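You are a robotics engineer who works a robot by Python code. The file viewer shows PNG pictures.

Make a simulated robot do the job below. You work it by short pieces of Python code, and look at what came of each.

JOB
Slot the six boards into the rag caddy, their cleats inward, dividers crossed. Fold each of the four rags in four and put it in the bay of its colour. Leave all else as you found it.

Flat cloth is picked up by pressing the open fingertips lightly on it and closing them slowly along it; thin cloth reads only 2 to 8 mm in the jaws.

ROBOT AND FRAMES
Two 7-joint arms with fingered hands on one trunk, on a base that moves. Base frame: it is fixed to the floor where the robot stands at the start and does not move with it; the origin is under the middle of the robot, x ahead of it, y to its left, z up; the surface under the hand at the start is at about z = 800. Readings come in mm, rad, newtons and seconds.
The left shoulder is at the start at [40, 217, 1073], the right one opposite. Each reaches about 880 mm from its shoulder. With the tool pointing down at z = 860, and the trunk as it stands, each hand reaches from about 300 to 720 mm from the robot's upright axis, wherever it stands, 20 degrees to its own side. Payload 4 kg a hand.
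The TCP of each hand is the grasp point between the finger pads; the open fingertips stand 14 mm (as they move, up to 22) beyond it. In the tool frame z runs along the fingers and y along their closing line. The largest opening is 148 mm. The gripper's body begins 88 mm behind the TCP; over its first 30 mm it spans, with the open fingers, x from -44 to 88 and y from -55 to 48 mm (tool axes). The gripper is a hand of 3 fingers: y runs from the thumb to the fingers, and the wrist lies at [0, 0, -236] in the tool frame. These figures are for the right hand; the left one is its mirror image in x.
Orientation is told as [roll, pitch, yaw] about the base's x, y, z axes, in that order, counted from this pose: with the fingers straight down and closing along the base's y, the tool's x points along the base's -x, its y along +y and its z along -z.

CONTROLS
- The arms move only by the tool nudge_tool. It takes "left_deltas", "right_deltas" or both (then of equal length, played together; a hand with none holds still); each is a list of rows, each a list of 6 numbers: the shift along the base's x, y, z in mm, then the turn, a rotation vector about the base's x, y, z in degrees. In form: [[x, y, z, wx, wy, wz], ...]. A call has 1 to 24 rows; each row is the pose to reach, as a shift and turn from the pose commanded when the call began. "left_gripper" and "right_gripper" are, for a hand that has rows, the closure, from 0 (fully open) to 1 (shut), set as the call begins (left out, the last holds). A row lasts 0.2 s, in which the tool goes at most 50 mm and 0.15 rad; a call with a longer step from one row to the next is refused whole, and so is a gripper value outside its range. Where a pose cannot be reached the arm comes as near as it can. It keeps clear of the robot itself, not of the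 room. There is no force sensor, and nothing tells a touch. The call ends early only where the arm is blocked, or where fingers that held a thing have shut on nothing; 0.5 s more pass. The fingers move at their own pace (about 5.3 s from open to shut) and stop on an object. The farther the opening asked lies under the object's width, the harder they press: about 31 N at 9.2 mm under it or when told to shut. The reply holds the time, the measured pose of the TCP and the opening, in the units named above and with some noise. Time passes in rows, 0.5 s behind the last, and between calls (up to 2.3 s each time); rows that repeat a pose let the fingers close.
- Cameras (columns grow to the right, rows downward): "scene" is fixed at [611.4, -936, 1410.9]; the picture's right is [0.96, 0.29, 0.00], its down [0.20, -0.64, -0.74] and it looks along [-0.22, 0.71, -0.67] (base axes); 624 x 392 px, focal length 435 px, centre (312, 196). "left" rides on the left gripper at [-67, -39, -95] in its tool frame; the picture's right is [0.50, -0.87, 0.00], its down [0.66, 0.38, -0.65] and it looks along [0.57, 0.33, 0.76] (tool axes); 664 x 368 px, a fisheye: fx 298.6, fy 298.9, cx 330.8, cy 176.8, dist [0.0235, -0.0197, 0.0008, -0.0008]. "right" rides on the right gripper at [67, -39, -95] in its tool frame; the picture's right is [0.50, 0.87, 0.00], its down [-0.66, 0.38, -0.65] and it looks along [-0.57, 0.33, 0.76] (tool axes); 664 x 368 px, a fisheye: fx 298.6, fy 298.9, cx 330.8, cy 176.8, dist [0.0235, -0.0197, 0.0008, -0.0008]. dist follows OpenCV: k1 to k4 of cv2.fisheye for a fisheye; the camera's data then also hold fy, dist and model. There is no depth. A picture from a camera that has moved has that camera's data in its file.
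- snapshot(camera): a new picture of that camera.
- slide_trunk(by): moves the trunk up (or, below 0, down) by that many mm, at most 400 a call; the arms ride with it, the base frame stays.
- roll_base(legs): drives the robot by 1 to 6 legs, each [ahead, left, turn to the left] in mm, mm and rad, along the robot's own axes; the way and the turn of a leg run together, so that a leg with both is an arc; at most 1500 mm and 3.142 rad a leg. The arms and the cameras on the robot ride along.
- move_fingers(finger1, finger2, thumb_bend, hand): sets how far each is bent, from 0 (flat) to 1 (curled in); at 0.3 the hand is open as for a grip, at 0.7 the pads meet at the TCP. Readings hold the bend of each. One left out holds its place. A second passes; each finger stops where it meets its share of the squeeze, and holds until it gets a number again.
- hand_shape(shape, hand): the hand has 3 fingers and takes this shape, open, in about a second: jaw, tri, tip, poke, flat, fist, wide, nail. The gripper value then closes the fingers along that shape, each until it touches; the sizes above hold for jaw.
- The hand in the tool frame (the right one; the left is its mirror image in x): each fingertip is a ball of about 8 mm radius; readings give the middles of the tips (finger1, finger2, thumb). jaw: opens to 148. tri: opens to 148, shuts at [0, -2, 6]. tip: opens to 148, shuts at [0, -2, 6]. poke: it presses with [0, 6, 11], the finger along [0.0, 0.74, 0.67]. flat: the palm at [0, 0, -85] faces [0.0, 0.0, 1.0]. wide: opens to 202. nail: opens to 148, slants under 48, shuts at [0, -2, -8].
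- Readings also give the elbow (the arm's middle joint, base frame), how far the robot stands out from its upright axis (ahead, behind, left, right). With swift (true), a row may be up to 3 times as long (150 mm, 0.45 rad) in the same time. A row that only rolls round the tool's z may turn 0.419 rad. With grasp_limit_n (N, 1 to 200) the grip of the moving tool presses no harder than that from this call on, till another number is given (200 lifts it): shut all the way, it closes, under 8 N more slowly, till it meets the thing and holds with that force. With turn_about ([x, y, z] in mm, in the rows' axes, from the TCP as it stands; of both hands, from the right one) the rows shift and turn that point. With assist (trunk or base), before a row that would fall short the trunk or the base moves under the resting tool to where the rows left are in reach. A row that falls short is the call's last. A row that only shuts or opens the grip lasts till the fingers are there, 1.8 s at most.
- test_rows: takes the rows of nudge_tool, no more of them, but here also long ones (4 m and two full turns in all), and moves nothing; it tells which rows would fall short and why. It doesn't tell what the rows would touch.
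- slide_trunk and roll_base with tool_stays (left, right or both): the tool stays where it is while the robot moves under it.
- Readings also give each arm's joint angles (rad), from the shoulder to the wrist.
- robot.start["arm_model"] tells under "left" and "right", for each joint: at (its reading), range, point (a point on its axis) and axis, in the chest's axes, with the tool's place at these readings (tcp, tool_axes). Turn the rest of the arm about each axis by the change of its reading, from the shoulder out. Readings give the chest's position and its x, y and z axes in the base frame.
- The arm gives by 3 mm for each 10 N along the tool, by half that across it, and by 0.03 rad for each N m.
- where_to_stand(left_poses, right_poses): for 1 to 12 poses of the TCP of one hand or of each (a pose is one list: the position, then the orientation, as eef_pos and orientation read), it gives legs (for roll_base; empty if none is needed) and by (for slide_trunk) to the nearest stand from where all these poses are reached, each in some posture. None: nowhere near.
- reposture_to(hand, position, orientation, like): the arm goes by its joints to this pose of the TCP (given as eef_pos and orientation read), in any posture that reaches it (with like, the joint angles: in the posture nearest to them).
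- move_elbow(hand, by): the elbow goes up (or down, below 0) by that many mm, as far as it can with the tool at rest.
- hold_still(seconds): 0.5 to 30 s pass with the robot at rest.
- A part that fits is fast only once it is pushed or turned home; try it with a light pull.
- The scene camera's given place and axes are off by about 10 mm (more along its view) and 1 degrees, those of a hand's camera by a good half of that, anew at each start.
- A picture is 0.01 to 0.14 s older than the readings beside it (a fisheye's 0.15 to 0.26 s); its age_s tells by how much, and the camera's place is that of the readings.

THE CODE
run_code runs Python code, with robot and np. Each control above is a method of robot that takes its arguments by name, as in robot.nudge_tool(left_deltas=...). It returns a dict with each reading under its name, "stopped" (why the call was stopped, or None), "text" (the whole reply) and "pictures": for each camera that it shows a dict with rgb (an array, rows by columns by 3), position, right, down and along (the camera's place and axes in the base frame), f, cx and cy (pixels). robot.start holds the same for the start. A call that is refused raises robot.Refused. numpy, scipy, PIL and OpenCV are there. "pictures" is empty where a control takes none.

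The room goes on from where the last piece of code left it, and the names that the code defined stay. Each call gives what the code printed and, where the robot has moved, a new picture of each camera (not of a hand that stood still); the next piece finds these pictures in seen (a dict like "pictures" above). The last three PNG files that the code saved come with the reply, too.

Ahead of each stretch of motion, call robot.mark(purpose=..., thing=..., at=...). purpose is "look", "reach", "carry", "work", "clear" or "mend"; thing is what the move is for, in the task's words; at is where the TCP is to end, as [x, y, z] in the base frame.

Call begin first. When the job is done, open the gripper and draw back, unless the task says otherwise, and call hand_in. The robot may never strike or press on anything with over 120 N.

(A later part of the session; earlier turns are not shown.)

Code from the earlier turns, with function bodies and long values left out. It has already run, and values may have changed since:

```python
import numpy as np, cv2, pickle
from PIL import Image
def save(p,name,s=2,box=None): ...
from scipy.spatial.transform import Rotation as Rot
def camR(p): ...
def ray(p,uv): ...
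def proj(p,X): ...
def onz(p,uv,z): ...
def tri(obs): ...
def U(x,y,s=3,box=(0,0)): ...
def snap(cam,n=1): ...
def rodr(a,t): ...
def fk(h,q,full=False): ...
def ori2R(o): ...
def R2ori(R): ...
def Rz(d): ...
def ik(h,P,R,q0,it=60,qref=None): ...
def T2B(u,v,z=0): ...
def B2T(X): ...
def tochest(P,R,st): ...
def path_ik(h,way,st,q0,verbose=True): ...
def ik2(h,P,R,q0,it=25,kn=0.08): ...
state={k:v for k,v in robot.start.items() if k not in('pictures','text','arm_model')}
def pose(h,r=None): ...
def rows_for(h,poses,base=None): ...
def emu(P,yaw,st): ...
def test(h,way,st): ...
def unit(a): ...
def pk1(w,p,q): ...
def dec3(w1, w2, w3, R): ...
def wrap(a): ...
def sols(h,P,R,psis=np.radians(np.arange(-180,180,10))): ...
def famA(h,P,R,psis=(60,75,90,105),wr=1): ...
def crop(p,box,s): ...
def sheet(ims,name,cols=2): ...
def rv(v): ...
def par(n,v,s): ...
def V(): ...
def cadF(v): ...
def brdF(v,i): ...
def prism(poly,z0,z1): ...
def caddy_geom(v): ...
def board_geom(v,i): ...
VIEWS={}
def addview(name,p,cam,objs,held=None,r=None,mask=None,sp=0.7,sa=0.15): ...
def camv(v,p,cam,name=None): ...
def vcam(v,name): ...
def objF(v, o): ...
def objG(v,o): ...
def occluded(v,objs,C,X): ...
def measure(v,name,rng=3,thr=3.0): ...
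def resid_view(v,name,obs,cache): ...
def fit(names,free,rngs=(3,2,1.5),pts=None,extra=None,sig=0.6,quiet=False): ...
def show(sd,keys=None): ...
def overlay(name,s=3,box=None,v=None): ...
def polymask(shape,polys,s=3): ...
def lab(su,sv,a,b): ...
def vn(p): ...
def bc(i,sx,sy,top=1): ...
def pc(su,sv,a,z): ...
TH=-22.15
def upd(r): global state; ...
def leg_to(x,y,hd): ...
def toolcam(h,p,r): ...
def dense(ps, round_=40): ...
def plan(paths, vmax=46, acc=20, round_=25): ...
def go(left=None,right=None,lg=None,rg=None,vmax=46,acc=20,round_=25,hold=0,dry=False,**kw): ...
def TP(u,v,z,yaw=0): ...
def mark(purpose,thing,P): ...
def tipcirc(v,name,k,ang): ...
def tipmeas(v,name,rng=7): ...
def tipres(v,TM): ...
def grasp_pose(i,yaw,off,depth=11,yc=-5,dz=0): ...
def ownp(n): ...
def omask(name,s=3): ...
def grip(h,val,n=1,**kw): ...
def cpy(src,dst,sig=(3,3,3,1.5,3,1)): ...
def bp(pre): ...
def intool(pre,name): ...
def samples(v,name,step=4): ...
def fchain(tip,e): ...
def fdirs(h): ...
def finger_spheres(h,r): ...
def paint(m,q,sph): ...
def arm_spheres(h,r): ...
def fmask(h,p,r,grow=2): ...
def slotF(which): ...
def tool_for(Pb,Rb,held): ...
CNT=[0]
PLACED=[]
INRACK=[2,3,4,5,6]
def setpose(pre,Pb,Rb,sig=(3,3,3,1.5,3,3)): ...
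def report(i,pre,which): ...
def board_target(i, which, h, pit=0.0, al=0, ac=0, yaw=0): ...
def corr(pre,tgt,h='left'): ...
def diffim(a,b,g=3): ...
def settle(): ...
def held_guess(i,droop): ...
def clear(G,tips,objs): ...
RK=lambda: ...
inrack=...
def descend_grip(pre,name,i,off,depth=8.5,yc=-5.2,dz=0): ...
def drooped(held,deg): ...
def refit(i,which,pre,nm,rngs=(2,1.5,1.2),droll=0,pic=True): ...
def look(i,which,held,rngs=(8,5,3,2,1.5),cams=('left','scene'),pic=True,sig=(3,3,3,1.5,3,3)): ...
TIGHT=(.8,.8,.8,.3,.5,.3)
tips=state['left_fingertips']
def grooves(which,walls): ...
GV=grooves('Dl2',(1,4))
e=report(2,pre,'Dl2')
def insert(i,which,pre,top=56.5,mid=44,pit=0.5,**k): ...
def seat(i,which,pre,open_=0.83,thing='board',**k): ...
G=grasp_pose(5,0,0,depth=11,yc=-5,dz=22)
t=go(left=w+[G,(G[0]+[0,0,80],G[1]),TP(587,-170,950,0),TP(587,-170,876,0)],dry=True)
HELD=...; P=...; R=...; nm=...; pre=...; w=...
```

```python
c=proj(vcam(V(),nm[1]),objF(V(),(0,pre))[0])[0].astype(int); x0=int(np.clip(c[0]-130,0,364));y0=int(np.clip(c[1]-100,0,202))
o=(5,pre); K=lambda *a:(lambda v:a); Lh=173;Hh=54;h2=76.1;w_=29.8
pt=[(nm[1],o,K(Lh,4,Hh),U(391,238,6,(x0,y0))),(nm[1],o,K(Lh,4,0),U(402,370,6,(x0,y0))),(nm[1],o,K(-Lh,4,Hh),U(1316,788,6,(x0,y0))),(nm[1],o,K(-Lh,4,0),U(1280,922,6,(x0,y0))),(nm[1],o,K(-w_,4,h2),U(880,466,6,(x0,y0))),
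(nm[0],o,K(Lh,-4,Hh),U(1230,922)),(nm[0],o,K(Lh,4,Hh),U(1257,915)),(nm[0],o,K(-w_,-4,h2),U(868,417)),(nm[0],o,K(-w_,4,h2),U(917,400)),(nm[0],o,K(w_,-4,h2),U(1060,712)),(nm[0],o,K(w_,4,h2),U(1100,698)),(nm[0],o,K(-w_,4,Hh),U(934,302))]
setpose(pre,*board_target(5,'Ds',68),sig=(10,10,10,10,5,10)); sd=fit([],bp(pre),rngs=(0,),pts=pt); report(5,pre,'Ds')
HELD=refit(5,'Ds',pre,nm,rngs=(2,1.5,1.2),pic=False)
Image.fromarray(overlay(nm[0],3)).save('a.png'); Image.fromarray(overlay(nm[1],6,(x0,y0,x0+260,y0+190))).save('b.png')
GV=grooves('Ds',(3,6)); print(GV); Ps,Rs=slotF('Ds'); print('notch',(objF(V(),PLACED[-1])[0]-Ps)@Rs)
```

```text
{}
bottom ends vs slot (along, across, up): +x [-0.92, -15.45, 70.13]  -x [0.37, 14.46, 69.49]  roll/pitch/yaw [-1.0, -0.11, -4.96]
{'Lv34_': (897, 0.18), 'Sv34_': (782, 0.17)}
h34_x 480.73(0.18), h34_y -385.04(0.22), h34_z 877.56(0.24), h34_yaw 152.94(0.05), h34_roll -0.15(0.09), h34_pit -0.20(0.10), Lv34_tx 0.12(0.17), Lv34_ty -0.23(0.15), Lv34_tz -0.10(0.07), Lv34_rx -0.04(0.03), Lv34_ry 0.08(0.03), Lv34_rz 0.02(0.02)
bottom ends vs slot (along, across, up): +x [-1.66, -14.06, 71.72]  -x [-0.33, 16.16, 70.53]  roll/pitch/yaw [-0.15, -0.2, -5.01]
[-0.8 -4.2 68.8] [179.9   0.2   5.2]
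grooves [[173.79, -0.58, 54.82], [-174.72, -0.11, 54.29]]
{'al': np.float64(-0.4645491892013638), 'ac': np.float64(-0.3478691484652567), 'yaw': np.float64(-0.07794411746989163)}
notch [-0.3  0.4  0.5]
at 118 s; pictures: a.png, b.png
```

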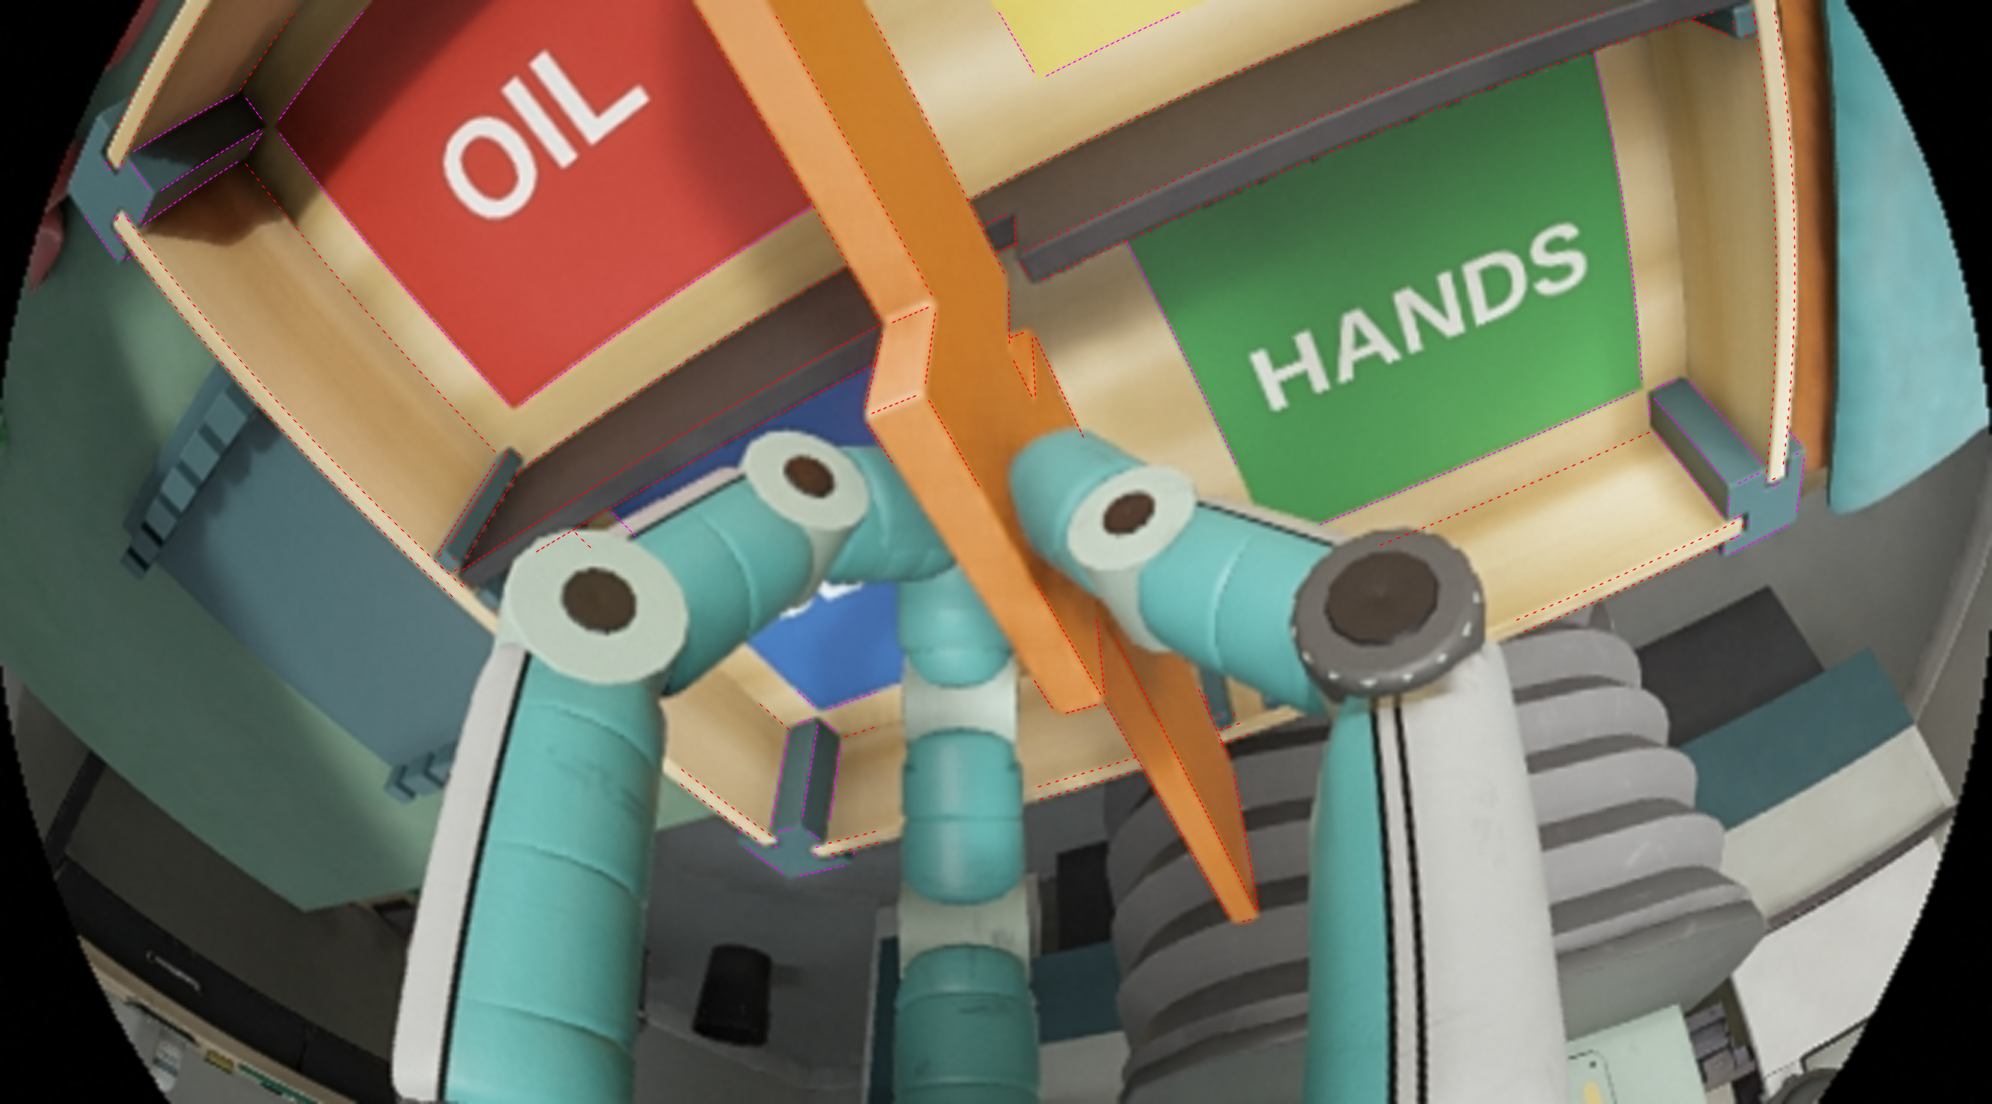

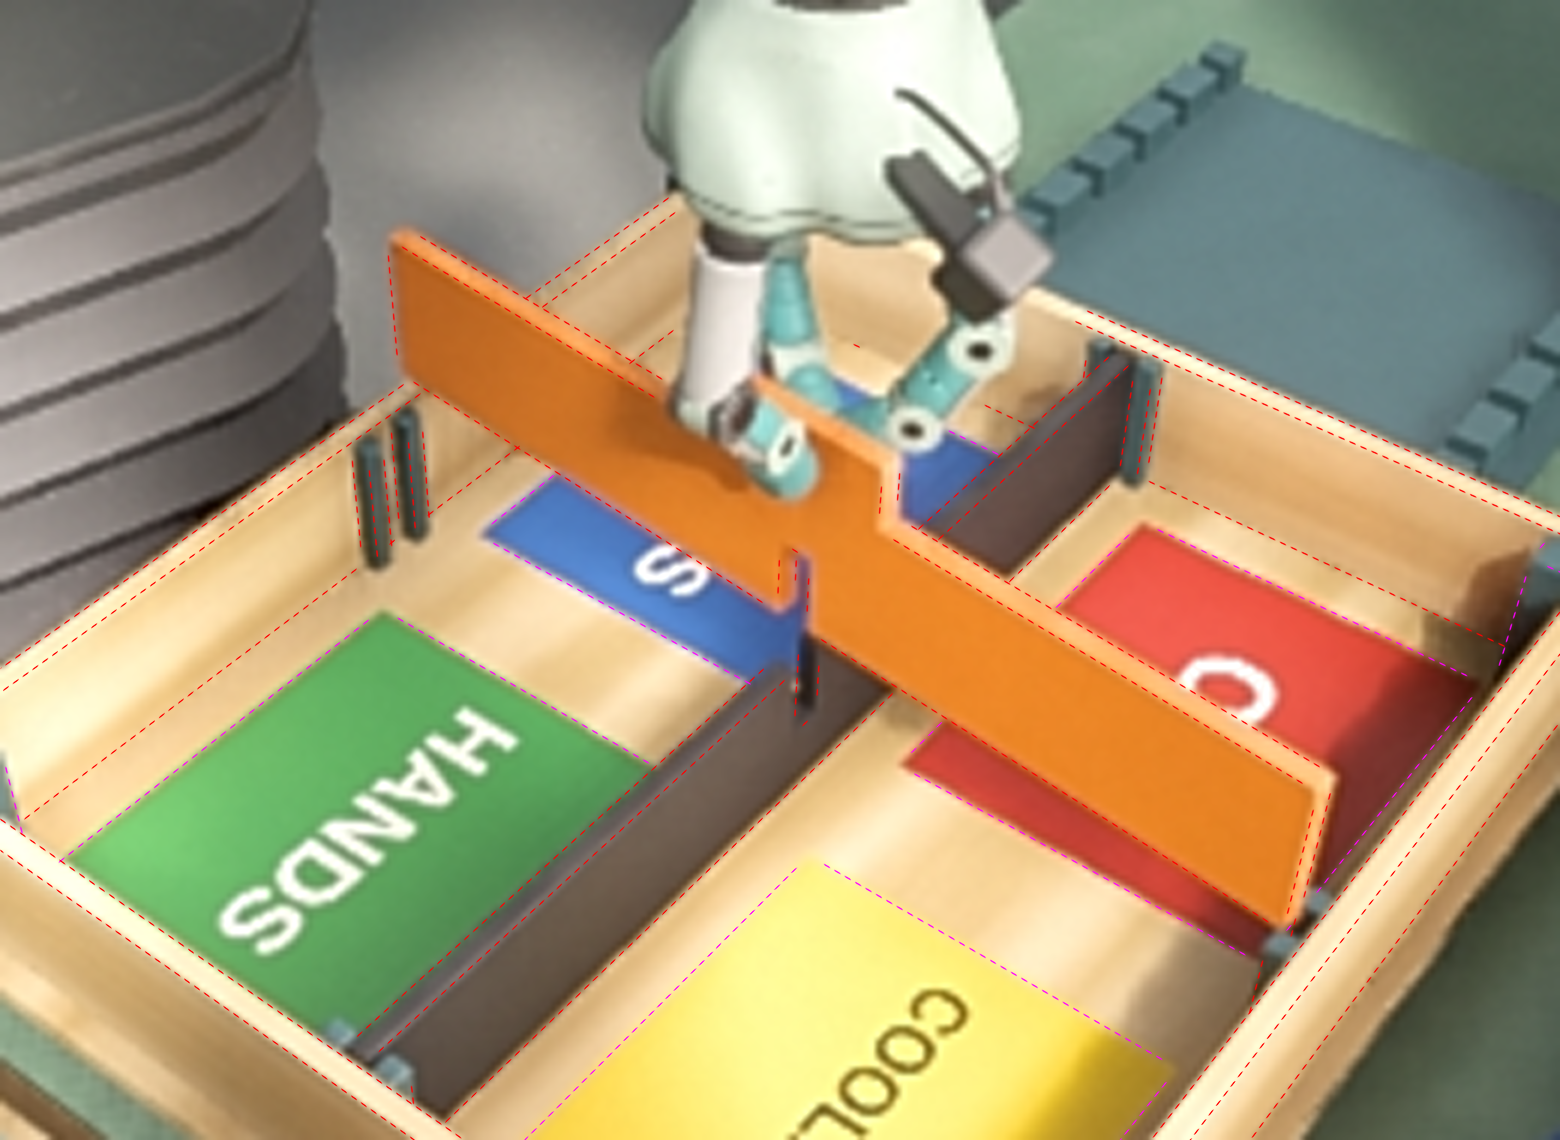

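```python
GV['ac']=0.0
r=go(left=[corr(pre,board_target(5,'Ds',57.5,0.3,**GV))],acc=8); settle()
pre,HELD,nm=look(5,'Ds',HELD,rngs=(2,1.5,1.2),pic=False,sig=TIGHT)
e=report(5,pre,'Ds')
if abs(e[:,:2]).max()<3:
    mark('work','short divider across the long one',corr(pre,board_target(5,'Ds',0,0))[0])
    insert(5,'Ds',pre,top=56,pit=0.3,**GV); pre,HELD,nm=look(5,'Ds',HELD,rngs=(5,3,2,1.5),pic=False,sig=(1.5,1.5,1.5,1,1,2))
```

```text
left rows 3 T [ 588.3 -170.   933.8] err [ 0.2 -0.3  0.1] [0.21, 0.02, -0.46] gap 11.5 q [1.68, 0.6, -1.41, 1.83, -2.21, 2.21, -0.7]
{'Lv35_': (894, 0.2), 'Sv35_': (783, 0.18)}
h35_x 480.20(0.18), h35_y -383.53(0.18), h35_z 864.60(0.22), h35_yaw 157.59(0.05), h35_roll -0.25(0.08), h35_pit 0.06(0.10), Lv35_tx 0.44(0.17), Lv35_ty -0.00(0.13), Lv35_tz -0.15(0.07), Lv35_rx -0.08(0.03), Lv35_ry -0.02(0.03), Lv35_rz -0.04(0.02)
in tool [-0.44, -4.02, 69.21] [179.97, 0.28, 5.24] tips [[-7.5, 5.4, 1.6], [1.8, 5.3, 4.5], [-0.4, -11.8, 4.9]]
bottom ends vs slot (along, across, up): +x [0.06, -1.23, 57.99]  -x [0.07, 0.94, 58.34]  roll/pitch/yaw [-0.25, 0.06, -0.36]
bottom ends vs slot (along, across, up): +x [0.06, -1.23, 57.99]  -x [0.07, 0.94, 58.34]  roll/pitch/yaw [-0.25, 0.06, -0.36]
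left rows 5 T [ 588.3 -169.5  919.9] err [-0.2  0.6 -0.1] [-0.11, -0.1, 0.12] gap 11.5 q [1.65, 0.61, -1.4, 1.84, -2.23, 2.18, -0.68]
{'Lv36_': (963, 0.23), 'Sv36_': (785, 0.19)}
h36_x 481.17(0.18), h36_y -383.97(0.18), h36_z 851.09(0.22), h36_yaw 158.05(0.05), h36_roll 0.03(0.08), h36_pit 0.39(0.10), Lv36_tx 0.17(0.16), Lv36_ty -0.61(0.11), Lv36_tz 0.34(0.07), Lv36_rx -0.03(0.03), Lv36_ry 0.03(0.03), Lv36_rz -0.01(0.01)
in tool [-0.78, -4.15, 68.63] [179.91, 0.16, 5.3] tips [[-7.5, 5.4, 1.6], [1.8, 5.3, 4.5], [-0.4, -11.8, 4.9]]
bottom ends vs slot (along, across, up): +x [-1.0, 0.21, 43.48]  -x [-1.0, -0.43, 45.83]  roll/pitch/yaw [0.03, 0.39, 0.1]
at 121 s; pictures: scene, left
```

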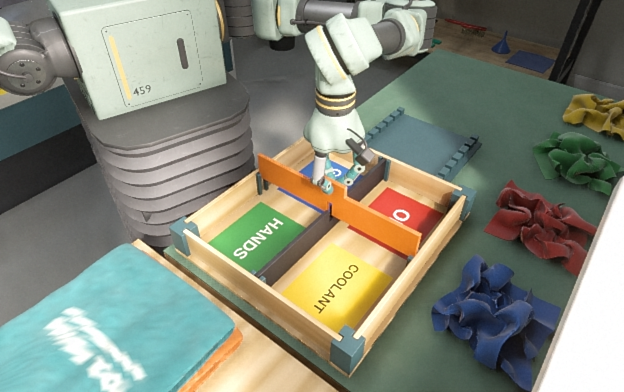

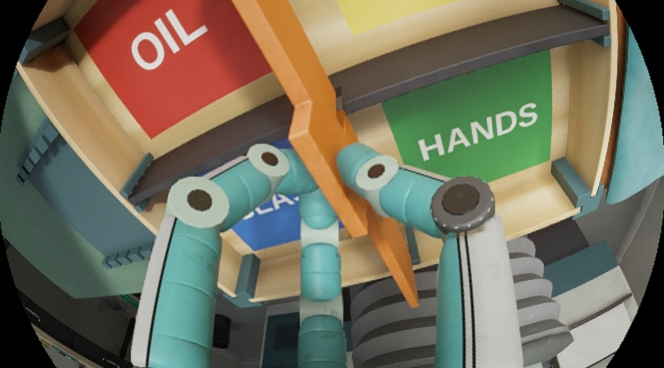

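```python
seat(5,'Ds',pre,open_=0.75,thing='short divider',**GV); pre,H_,nm=look(5,'Ds',HELD,rngs=(3,2,1.5),pic=False,sig=(1.5,1.5,1,.5,1,.5)); PLACED.append((5,pre))
Sn=VIEWS[nm[1]]['p']; save(Sn,'a.png',6,(160,100,490,390)); 
save(Sn,'b.png',9,(420,80,624,250)); save(Sn,'c.png',10,(420,245,580,392))
```

```text
left rows 6 T [ 588.  -170.5  876.2] err [-0.7 -0.4  3. ] [-0.42, -0.39, 0.07] gap 11.5 q [1.56, 0.61, -1.42, 1.87, -2.27, 2.1, -0.63]
{'Lv37_': (980, 0.21), 'Sv37_': (747, 0.19)}
h37_x 480.40(0.20), h37_y -384.23(0.15), h37_z 806.85(0.22), h37_yaw 157.95(0.05), h37_roll -0.12(0.07), h37_pit 0.05(0.13), Lv37_tx -0.39(0.10), Lv37_ty -0.76(0.08), Lv37_tz 0.79(0.06), Lv37_rx -0.10(0.02), Lv37_ry 0.05(0.02), Lv37_rz -0.07(0.01)
in tool [-0.09, -4.32, 69.32] [179.69, 0.4, 5.35] tips [[-23.4, 13.1, 6.0], [23.0, 14.5, 5.9], [0.2, -33.1, 5.9]]
bottom ends vs slot (along, across, up): +x [-0.38, 0.43, 0.25]  -x [-0.38, 0.43, 0.58]  roll/pitch/yaw [-0.12, 0.05, 0.0]
at 125 s; pictures: scene, left, a.png, b.png, c.png
```

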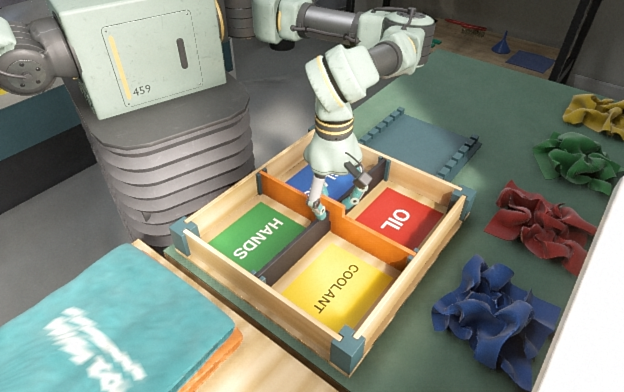

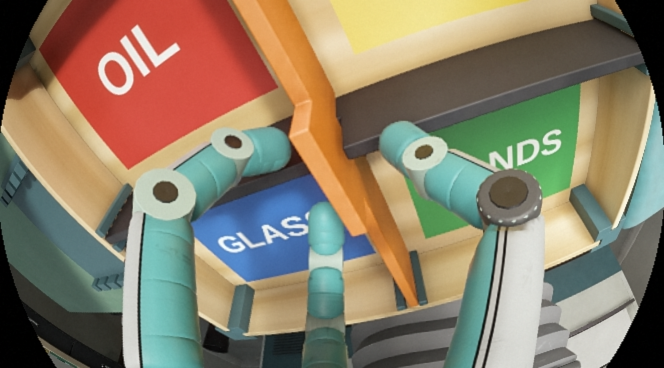

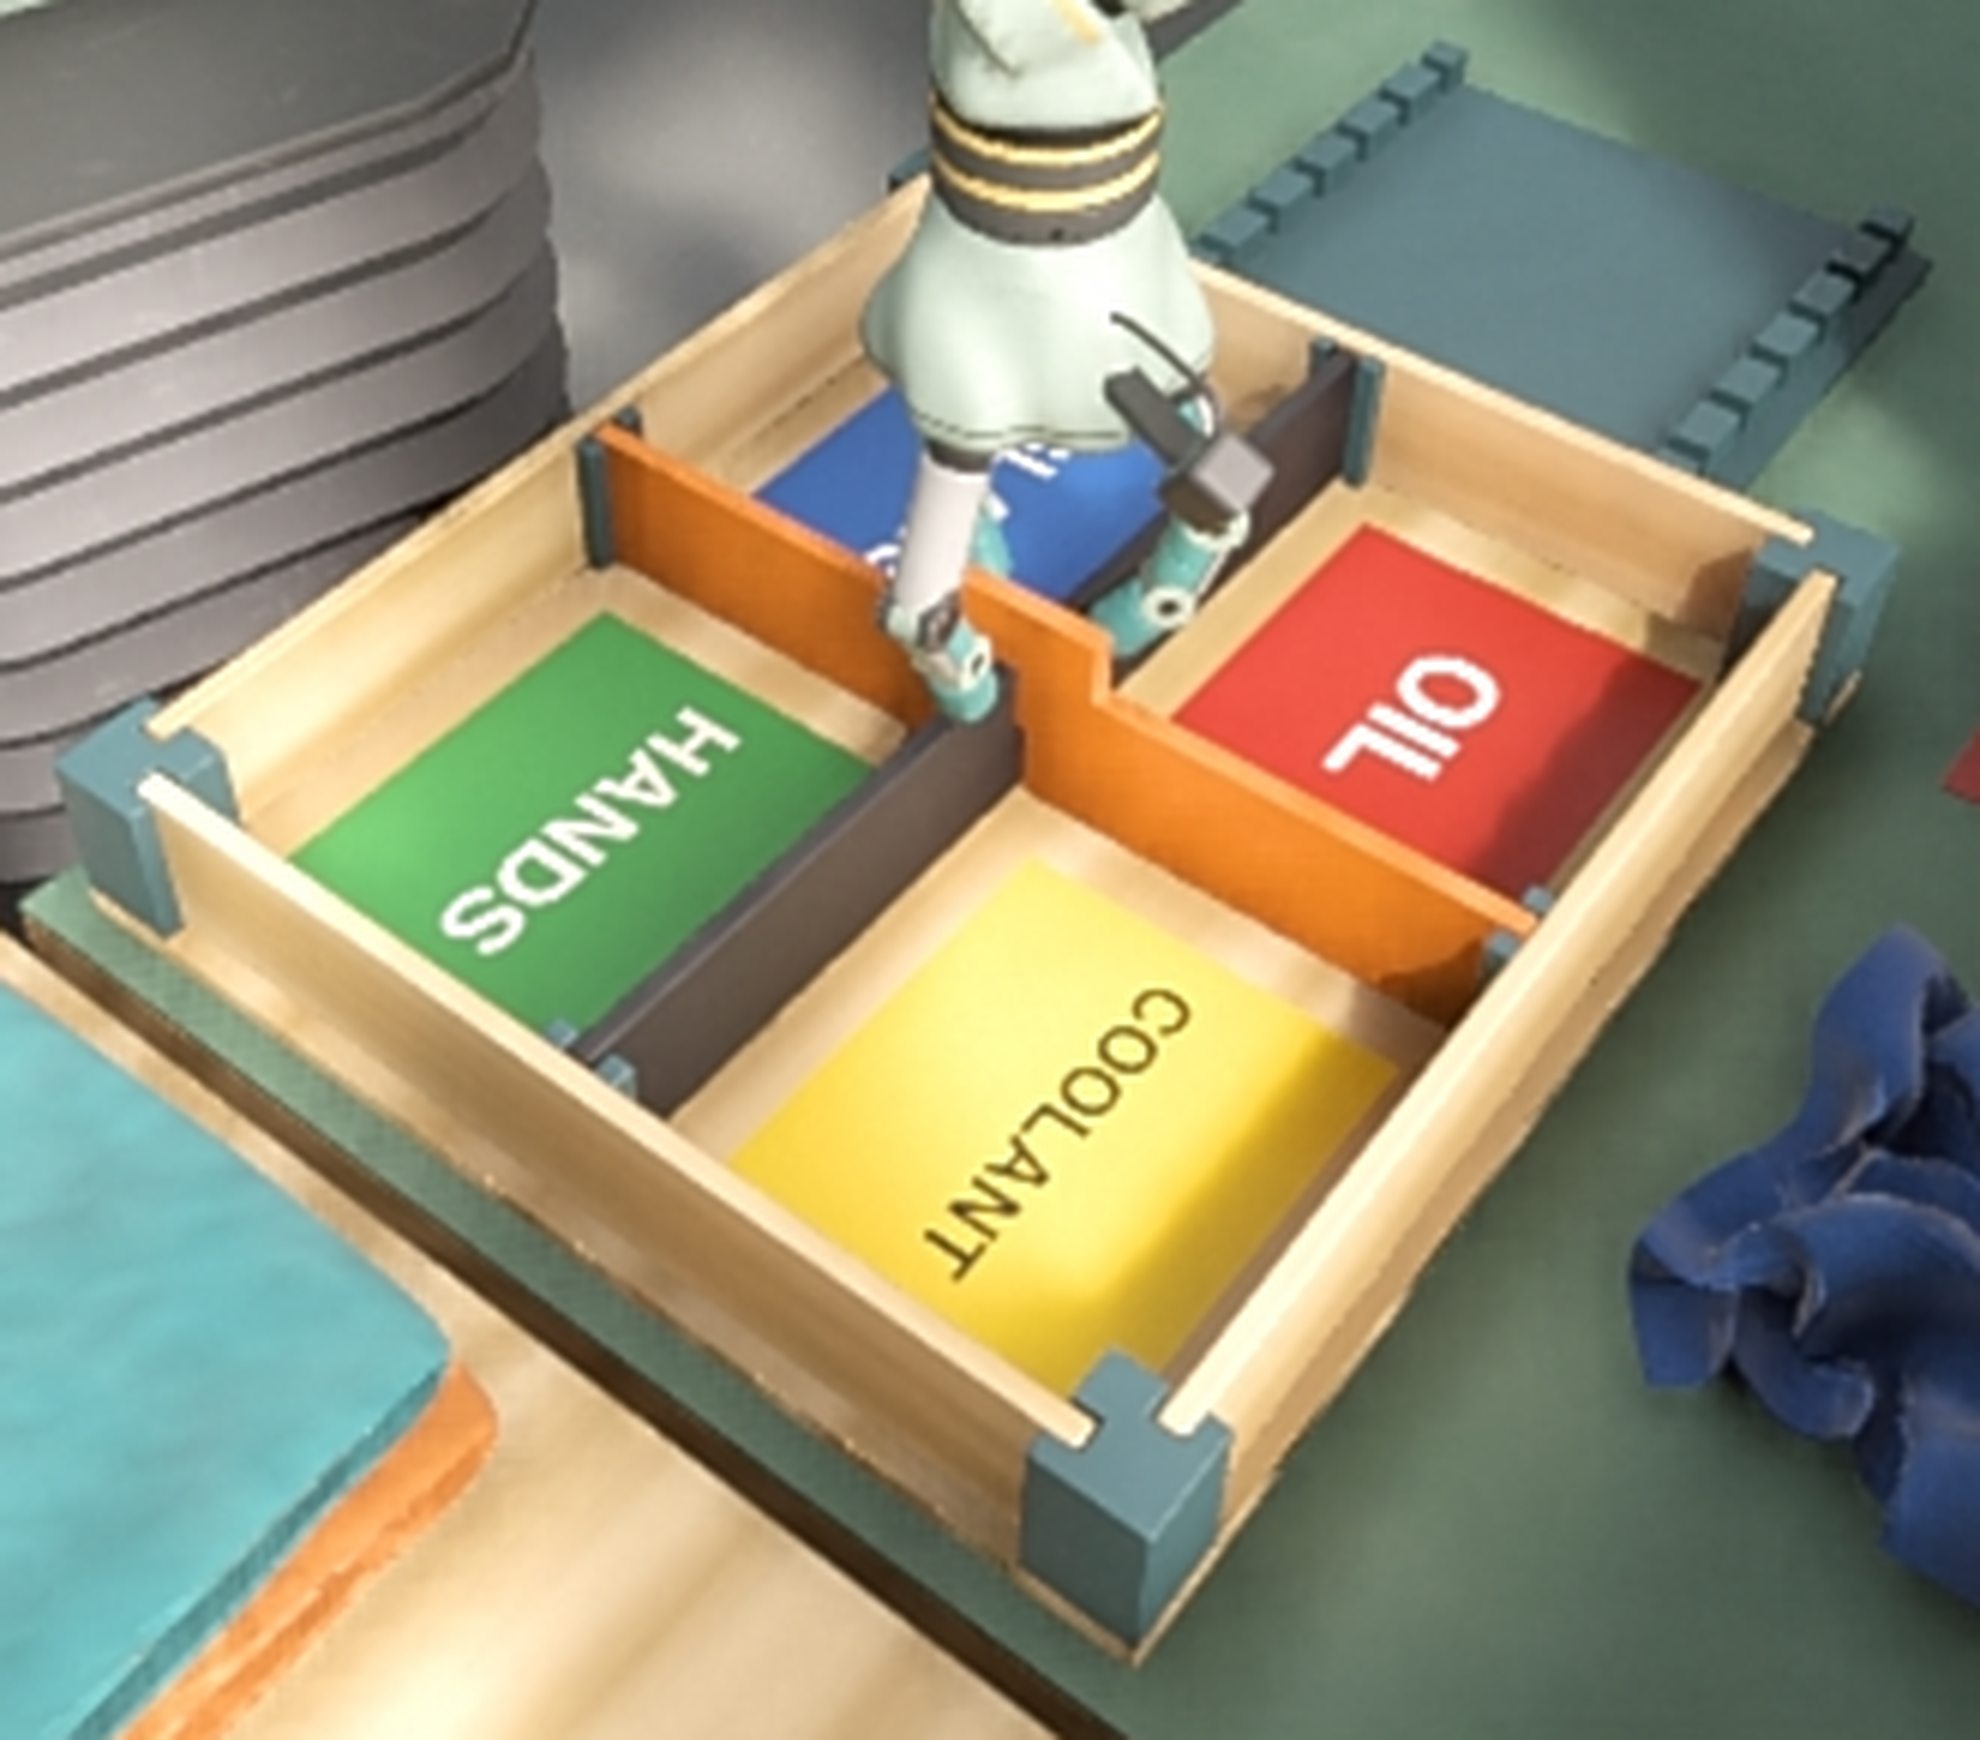

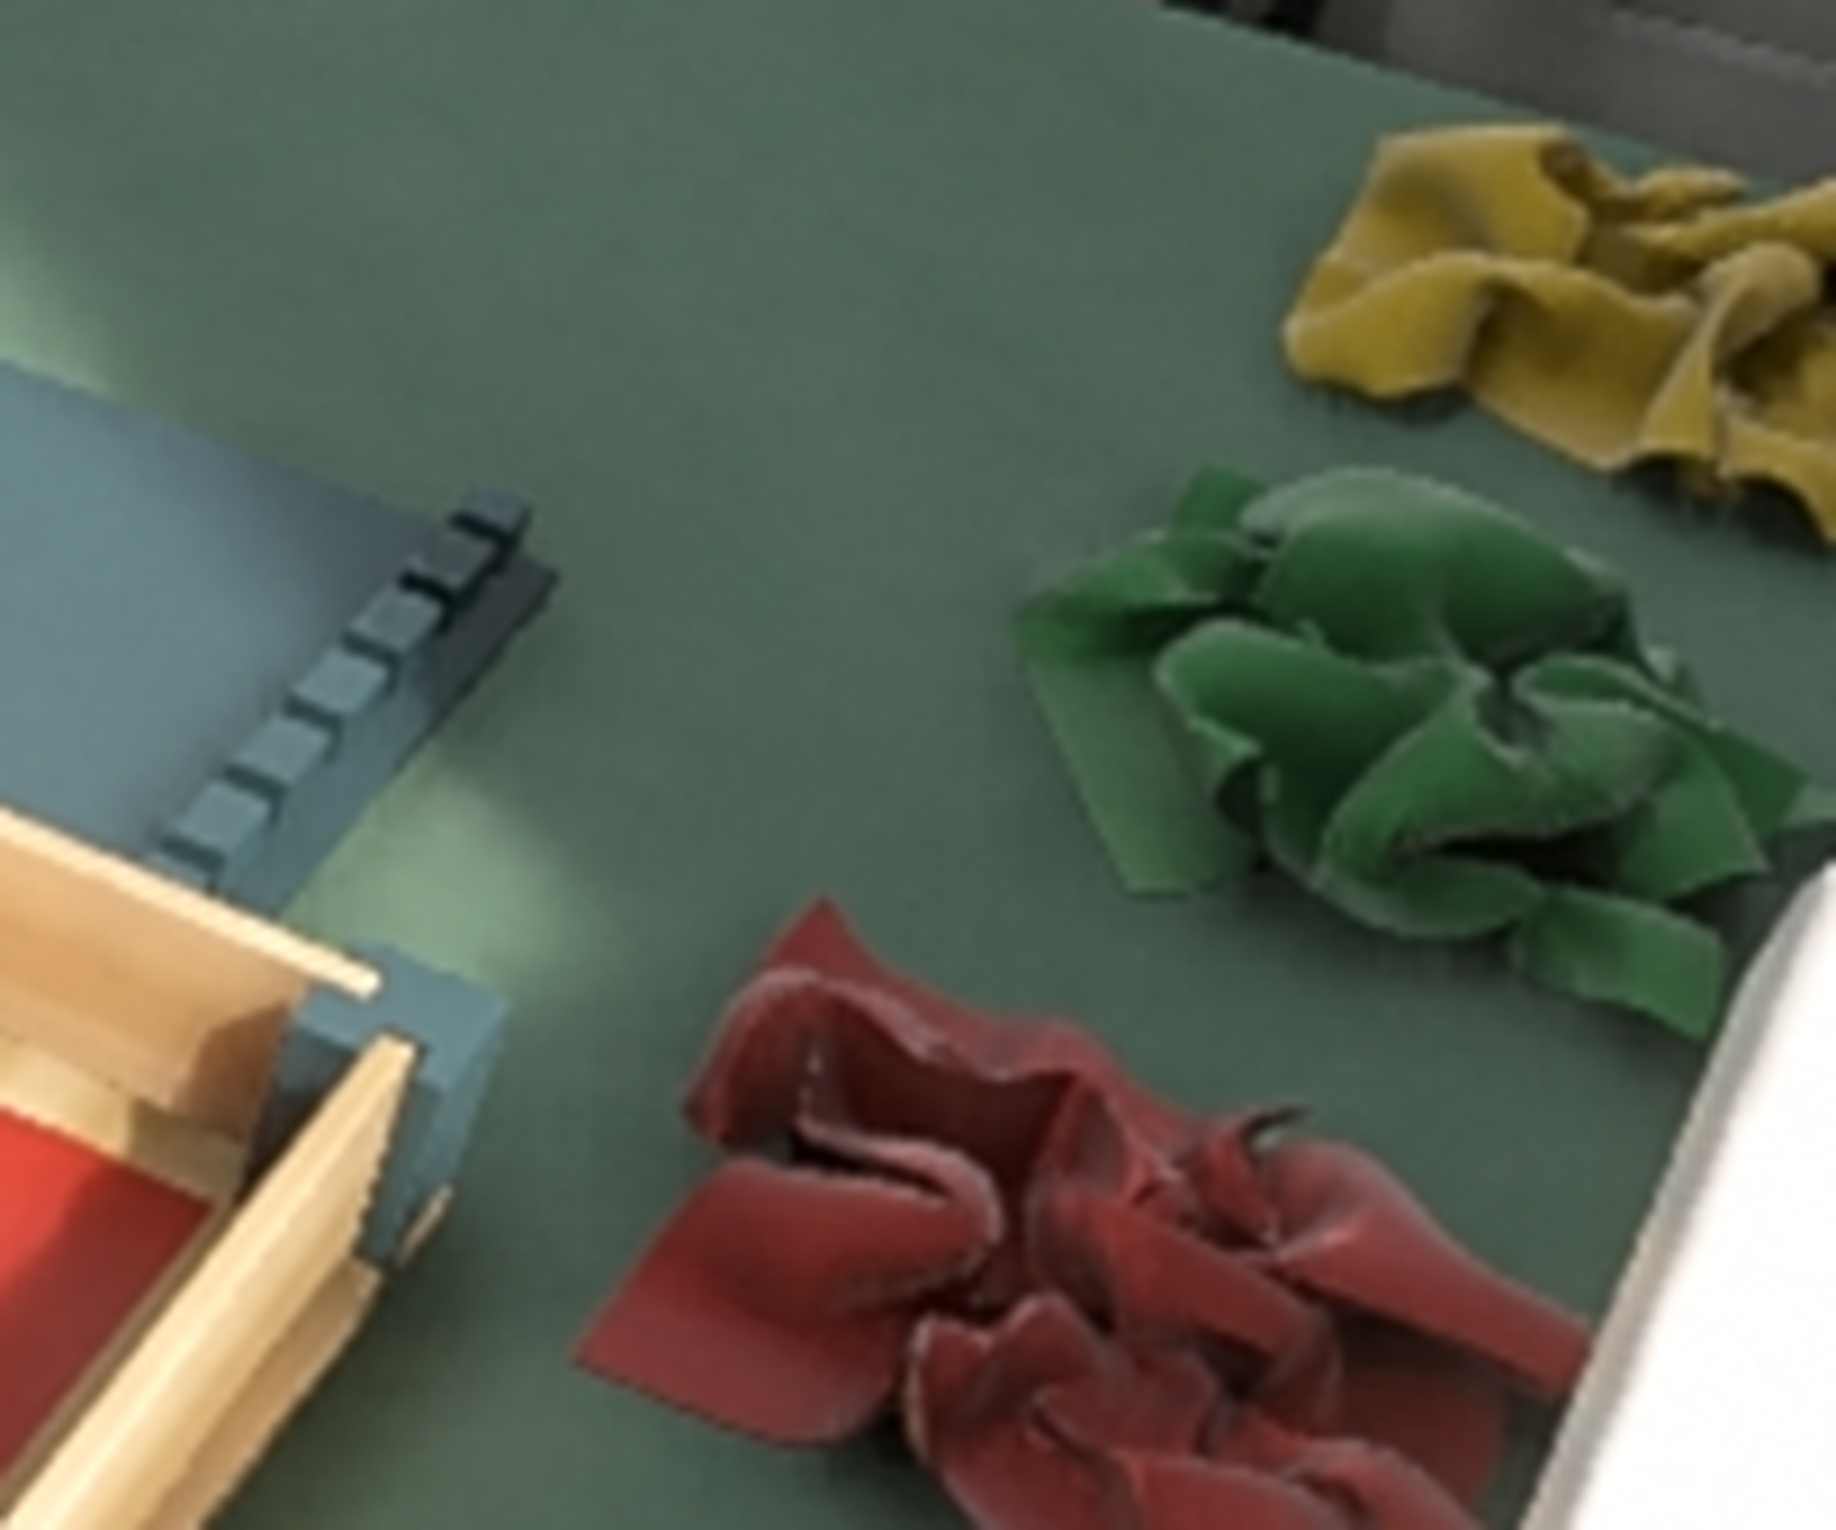

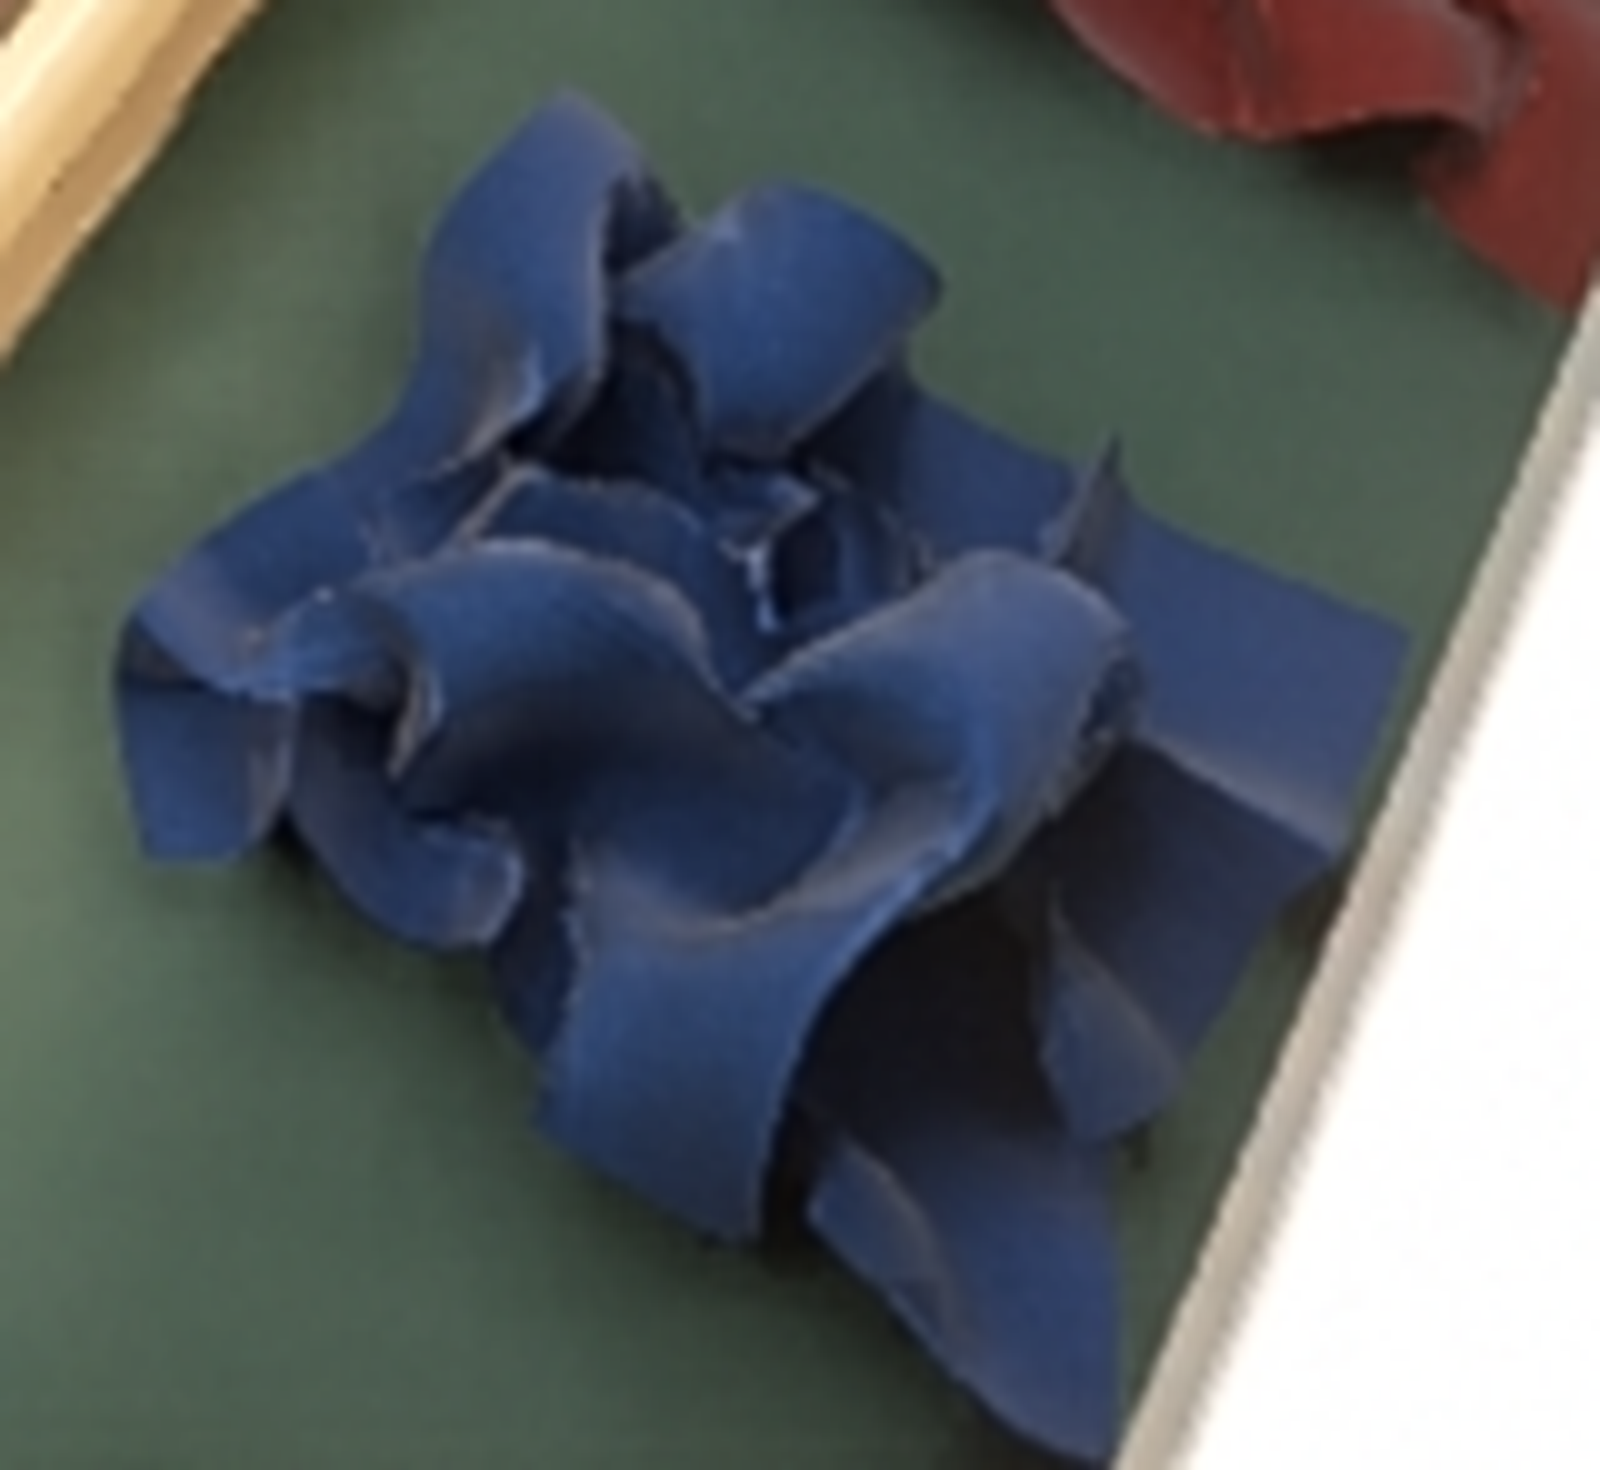

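```python
def ortho(p,box,z=801,s=4,grid=50,gam=0.75,mask=None):
    # box=(u0,u1,v0,v1); u up, v to the left
    u0,u1,v0,v1=box; us=np.arange(u1,u0,-1/s); vs=np.arange(v1,v0,-1/s); Vv,Uu=np.meshgrid(vs,us)
    X=np.stack([Uu.ravel(),Vv.ravel(),np.full(Uu.size,z)],1)@Rz(TH).T
    uv=proj(p,X).astype(np.float32); uv[(X-p['position'])@p['along']<-20]=-10
    src=p['rgb'] if mask is None else np.where(mask[...,None],p['rgb']//3,p['rgb'])
    im=cv2.remap(src,uv[:,0].reshape(Uu.shape),uv[:,1].reshape(Uu.shape),cv2.INTER_CUBIC)
    im=(255*(im/255.)**gam).astype(np.uint8).copy()
    if grid:
        for u in range(int(np.ceil(u0/grid))*grid,int(u1),grid):
            y=int((u1-u)*s); cv2.putText(im,str(u),(2,y+5),0,0.5,(255,255,255),1,cv2.LINE_AA)
            for v in range(int(np.ceil(v0/grid))*grid,int(v1),grid): cv2.drawMarker(im,(int((v1-v)*s),y),(255,255,255),cv2.MARKER_CROSS,7,1)
        for v in range(int(np.ceil(v0/grid))*grid,int(v1),grid): cv2.putText(im,str(v),(int((v1-v)*s)-14,14),0,0.5,(255,255,255),1,cv2.LINE_AA)
    return im
v=V()
Image.fromarray(ortho(vcam(v,'Sv37_'),(350,1060,-420,740),s=1.6)).save('a.png')
bx=(770,1050,-300,-20)
sheet([ortho(vcam(v,n),bx,s=3) for n in('Sv37_','Lv25_','Lv26_','Lv27_')],'b.png')
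bx=(770,1050,-80,220)
sheet([ortho(vcam(v,n),bx,s=3) for n in('Sv37_','Lv18_','Lv27_','Lv24_')],'c.png')
```

```text
at 125 s; pictures: a.png, b.png, c.png
```

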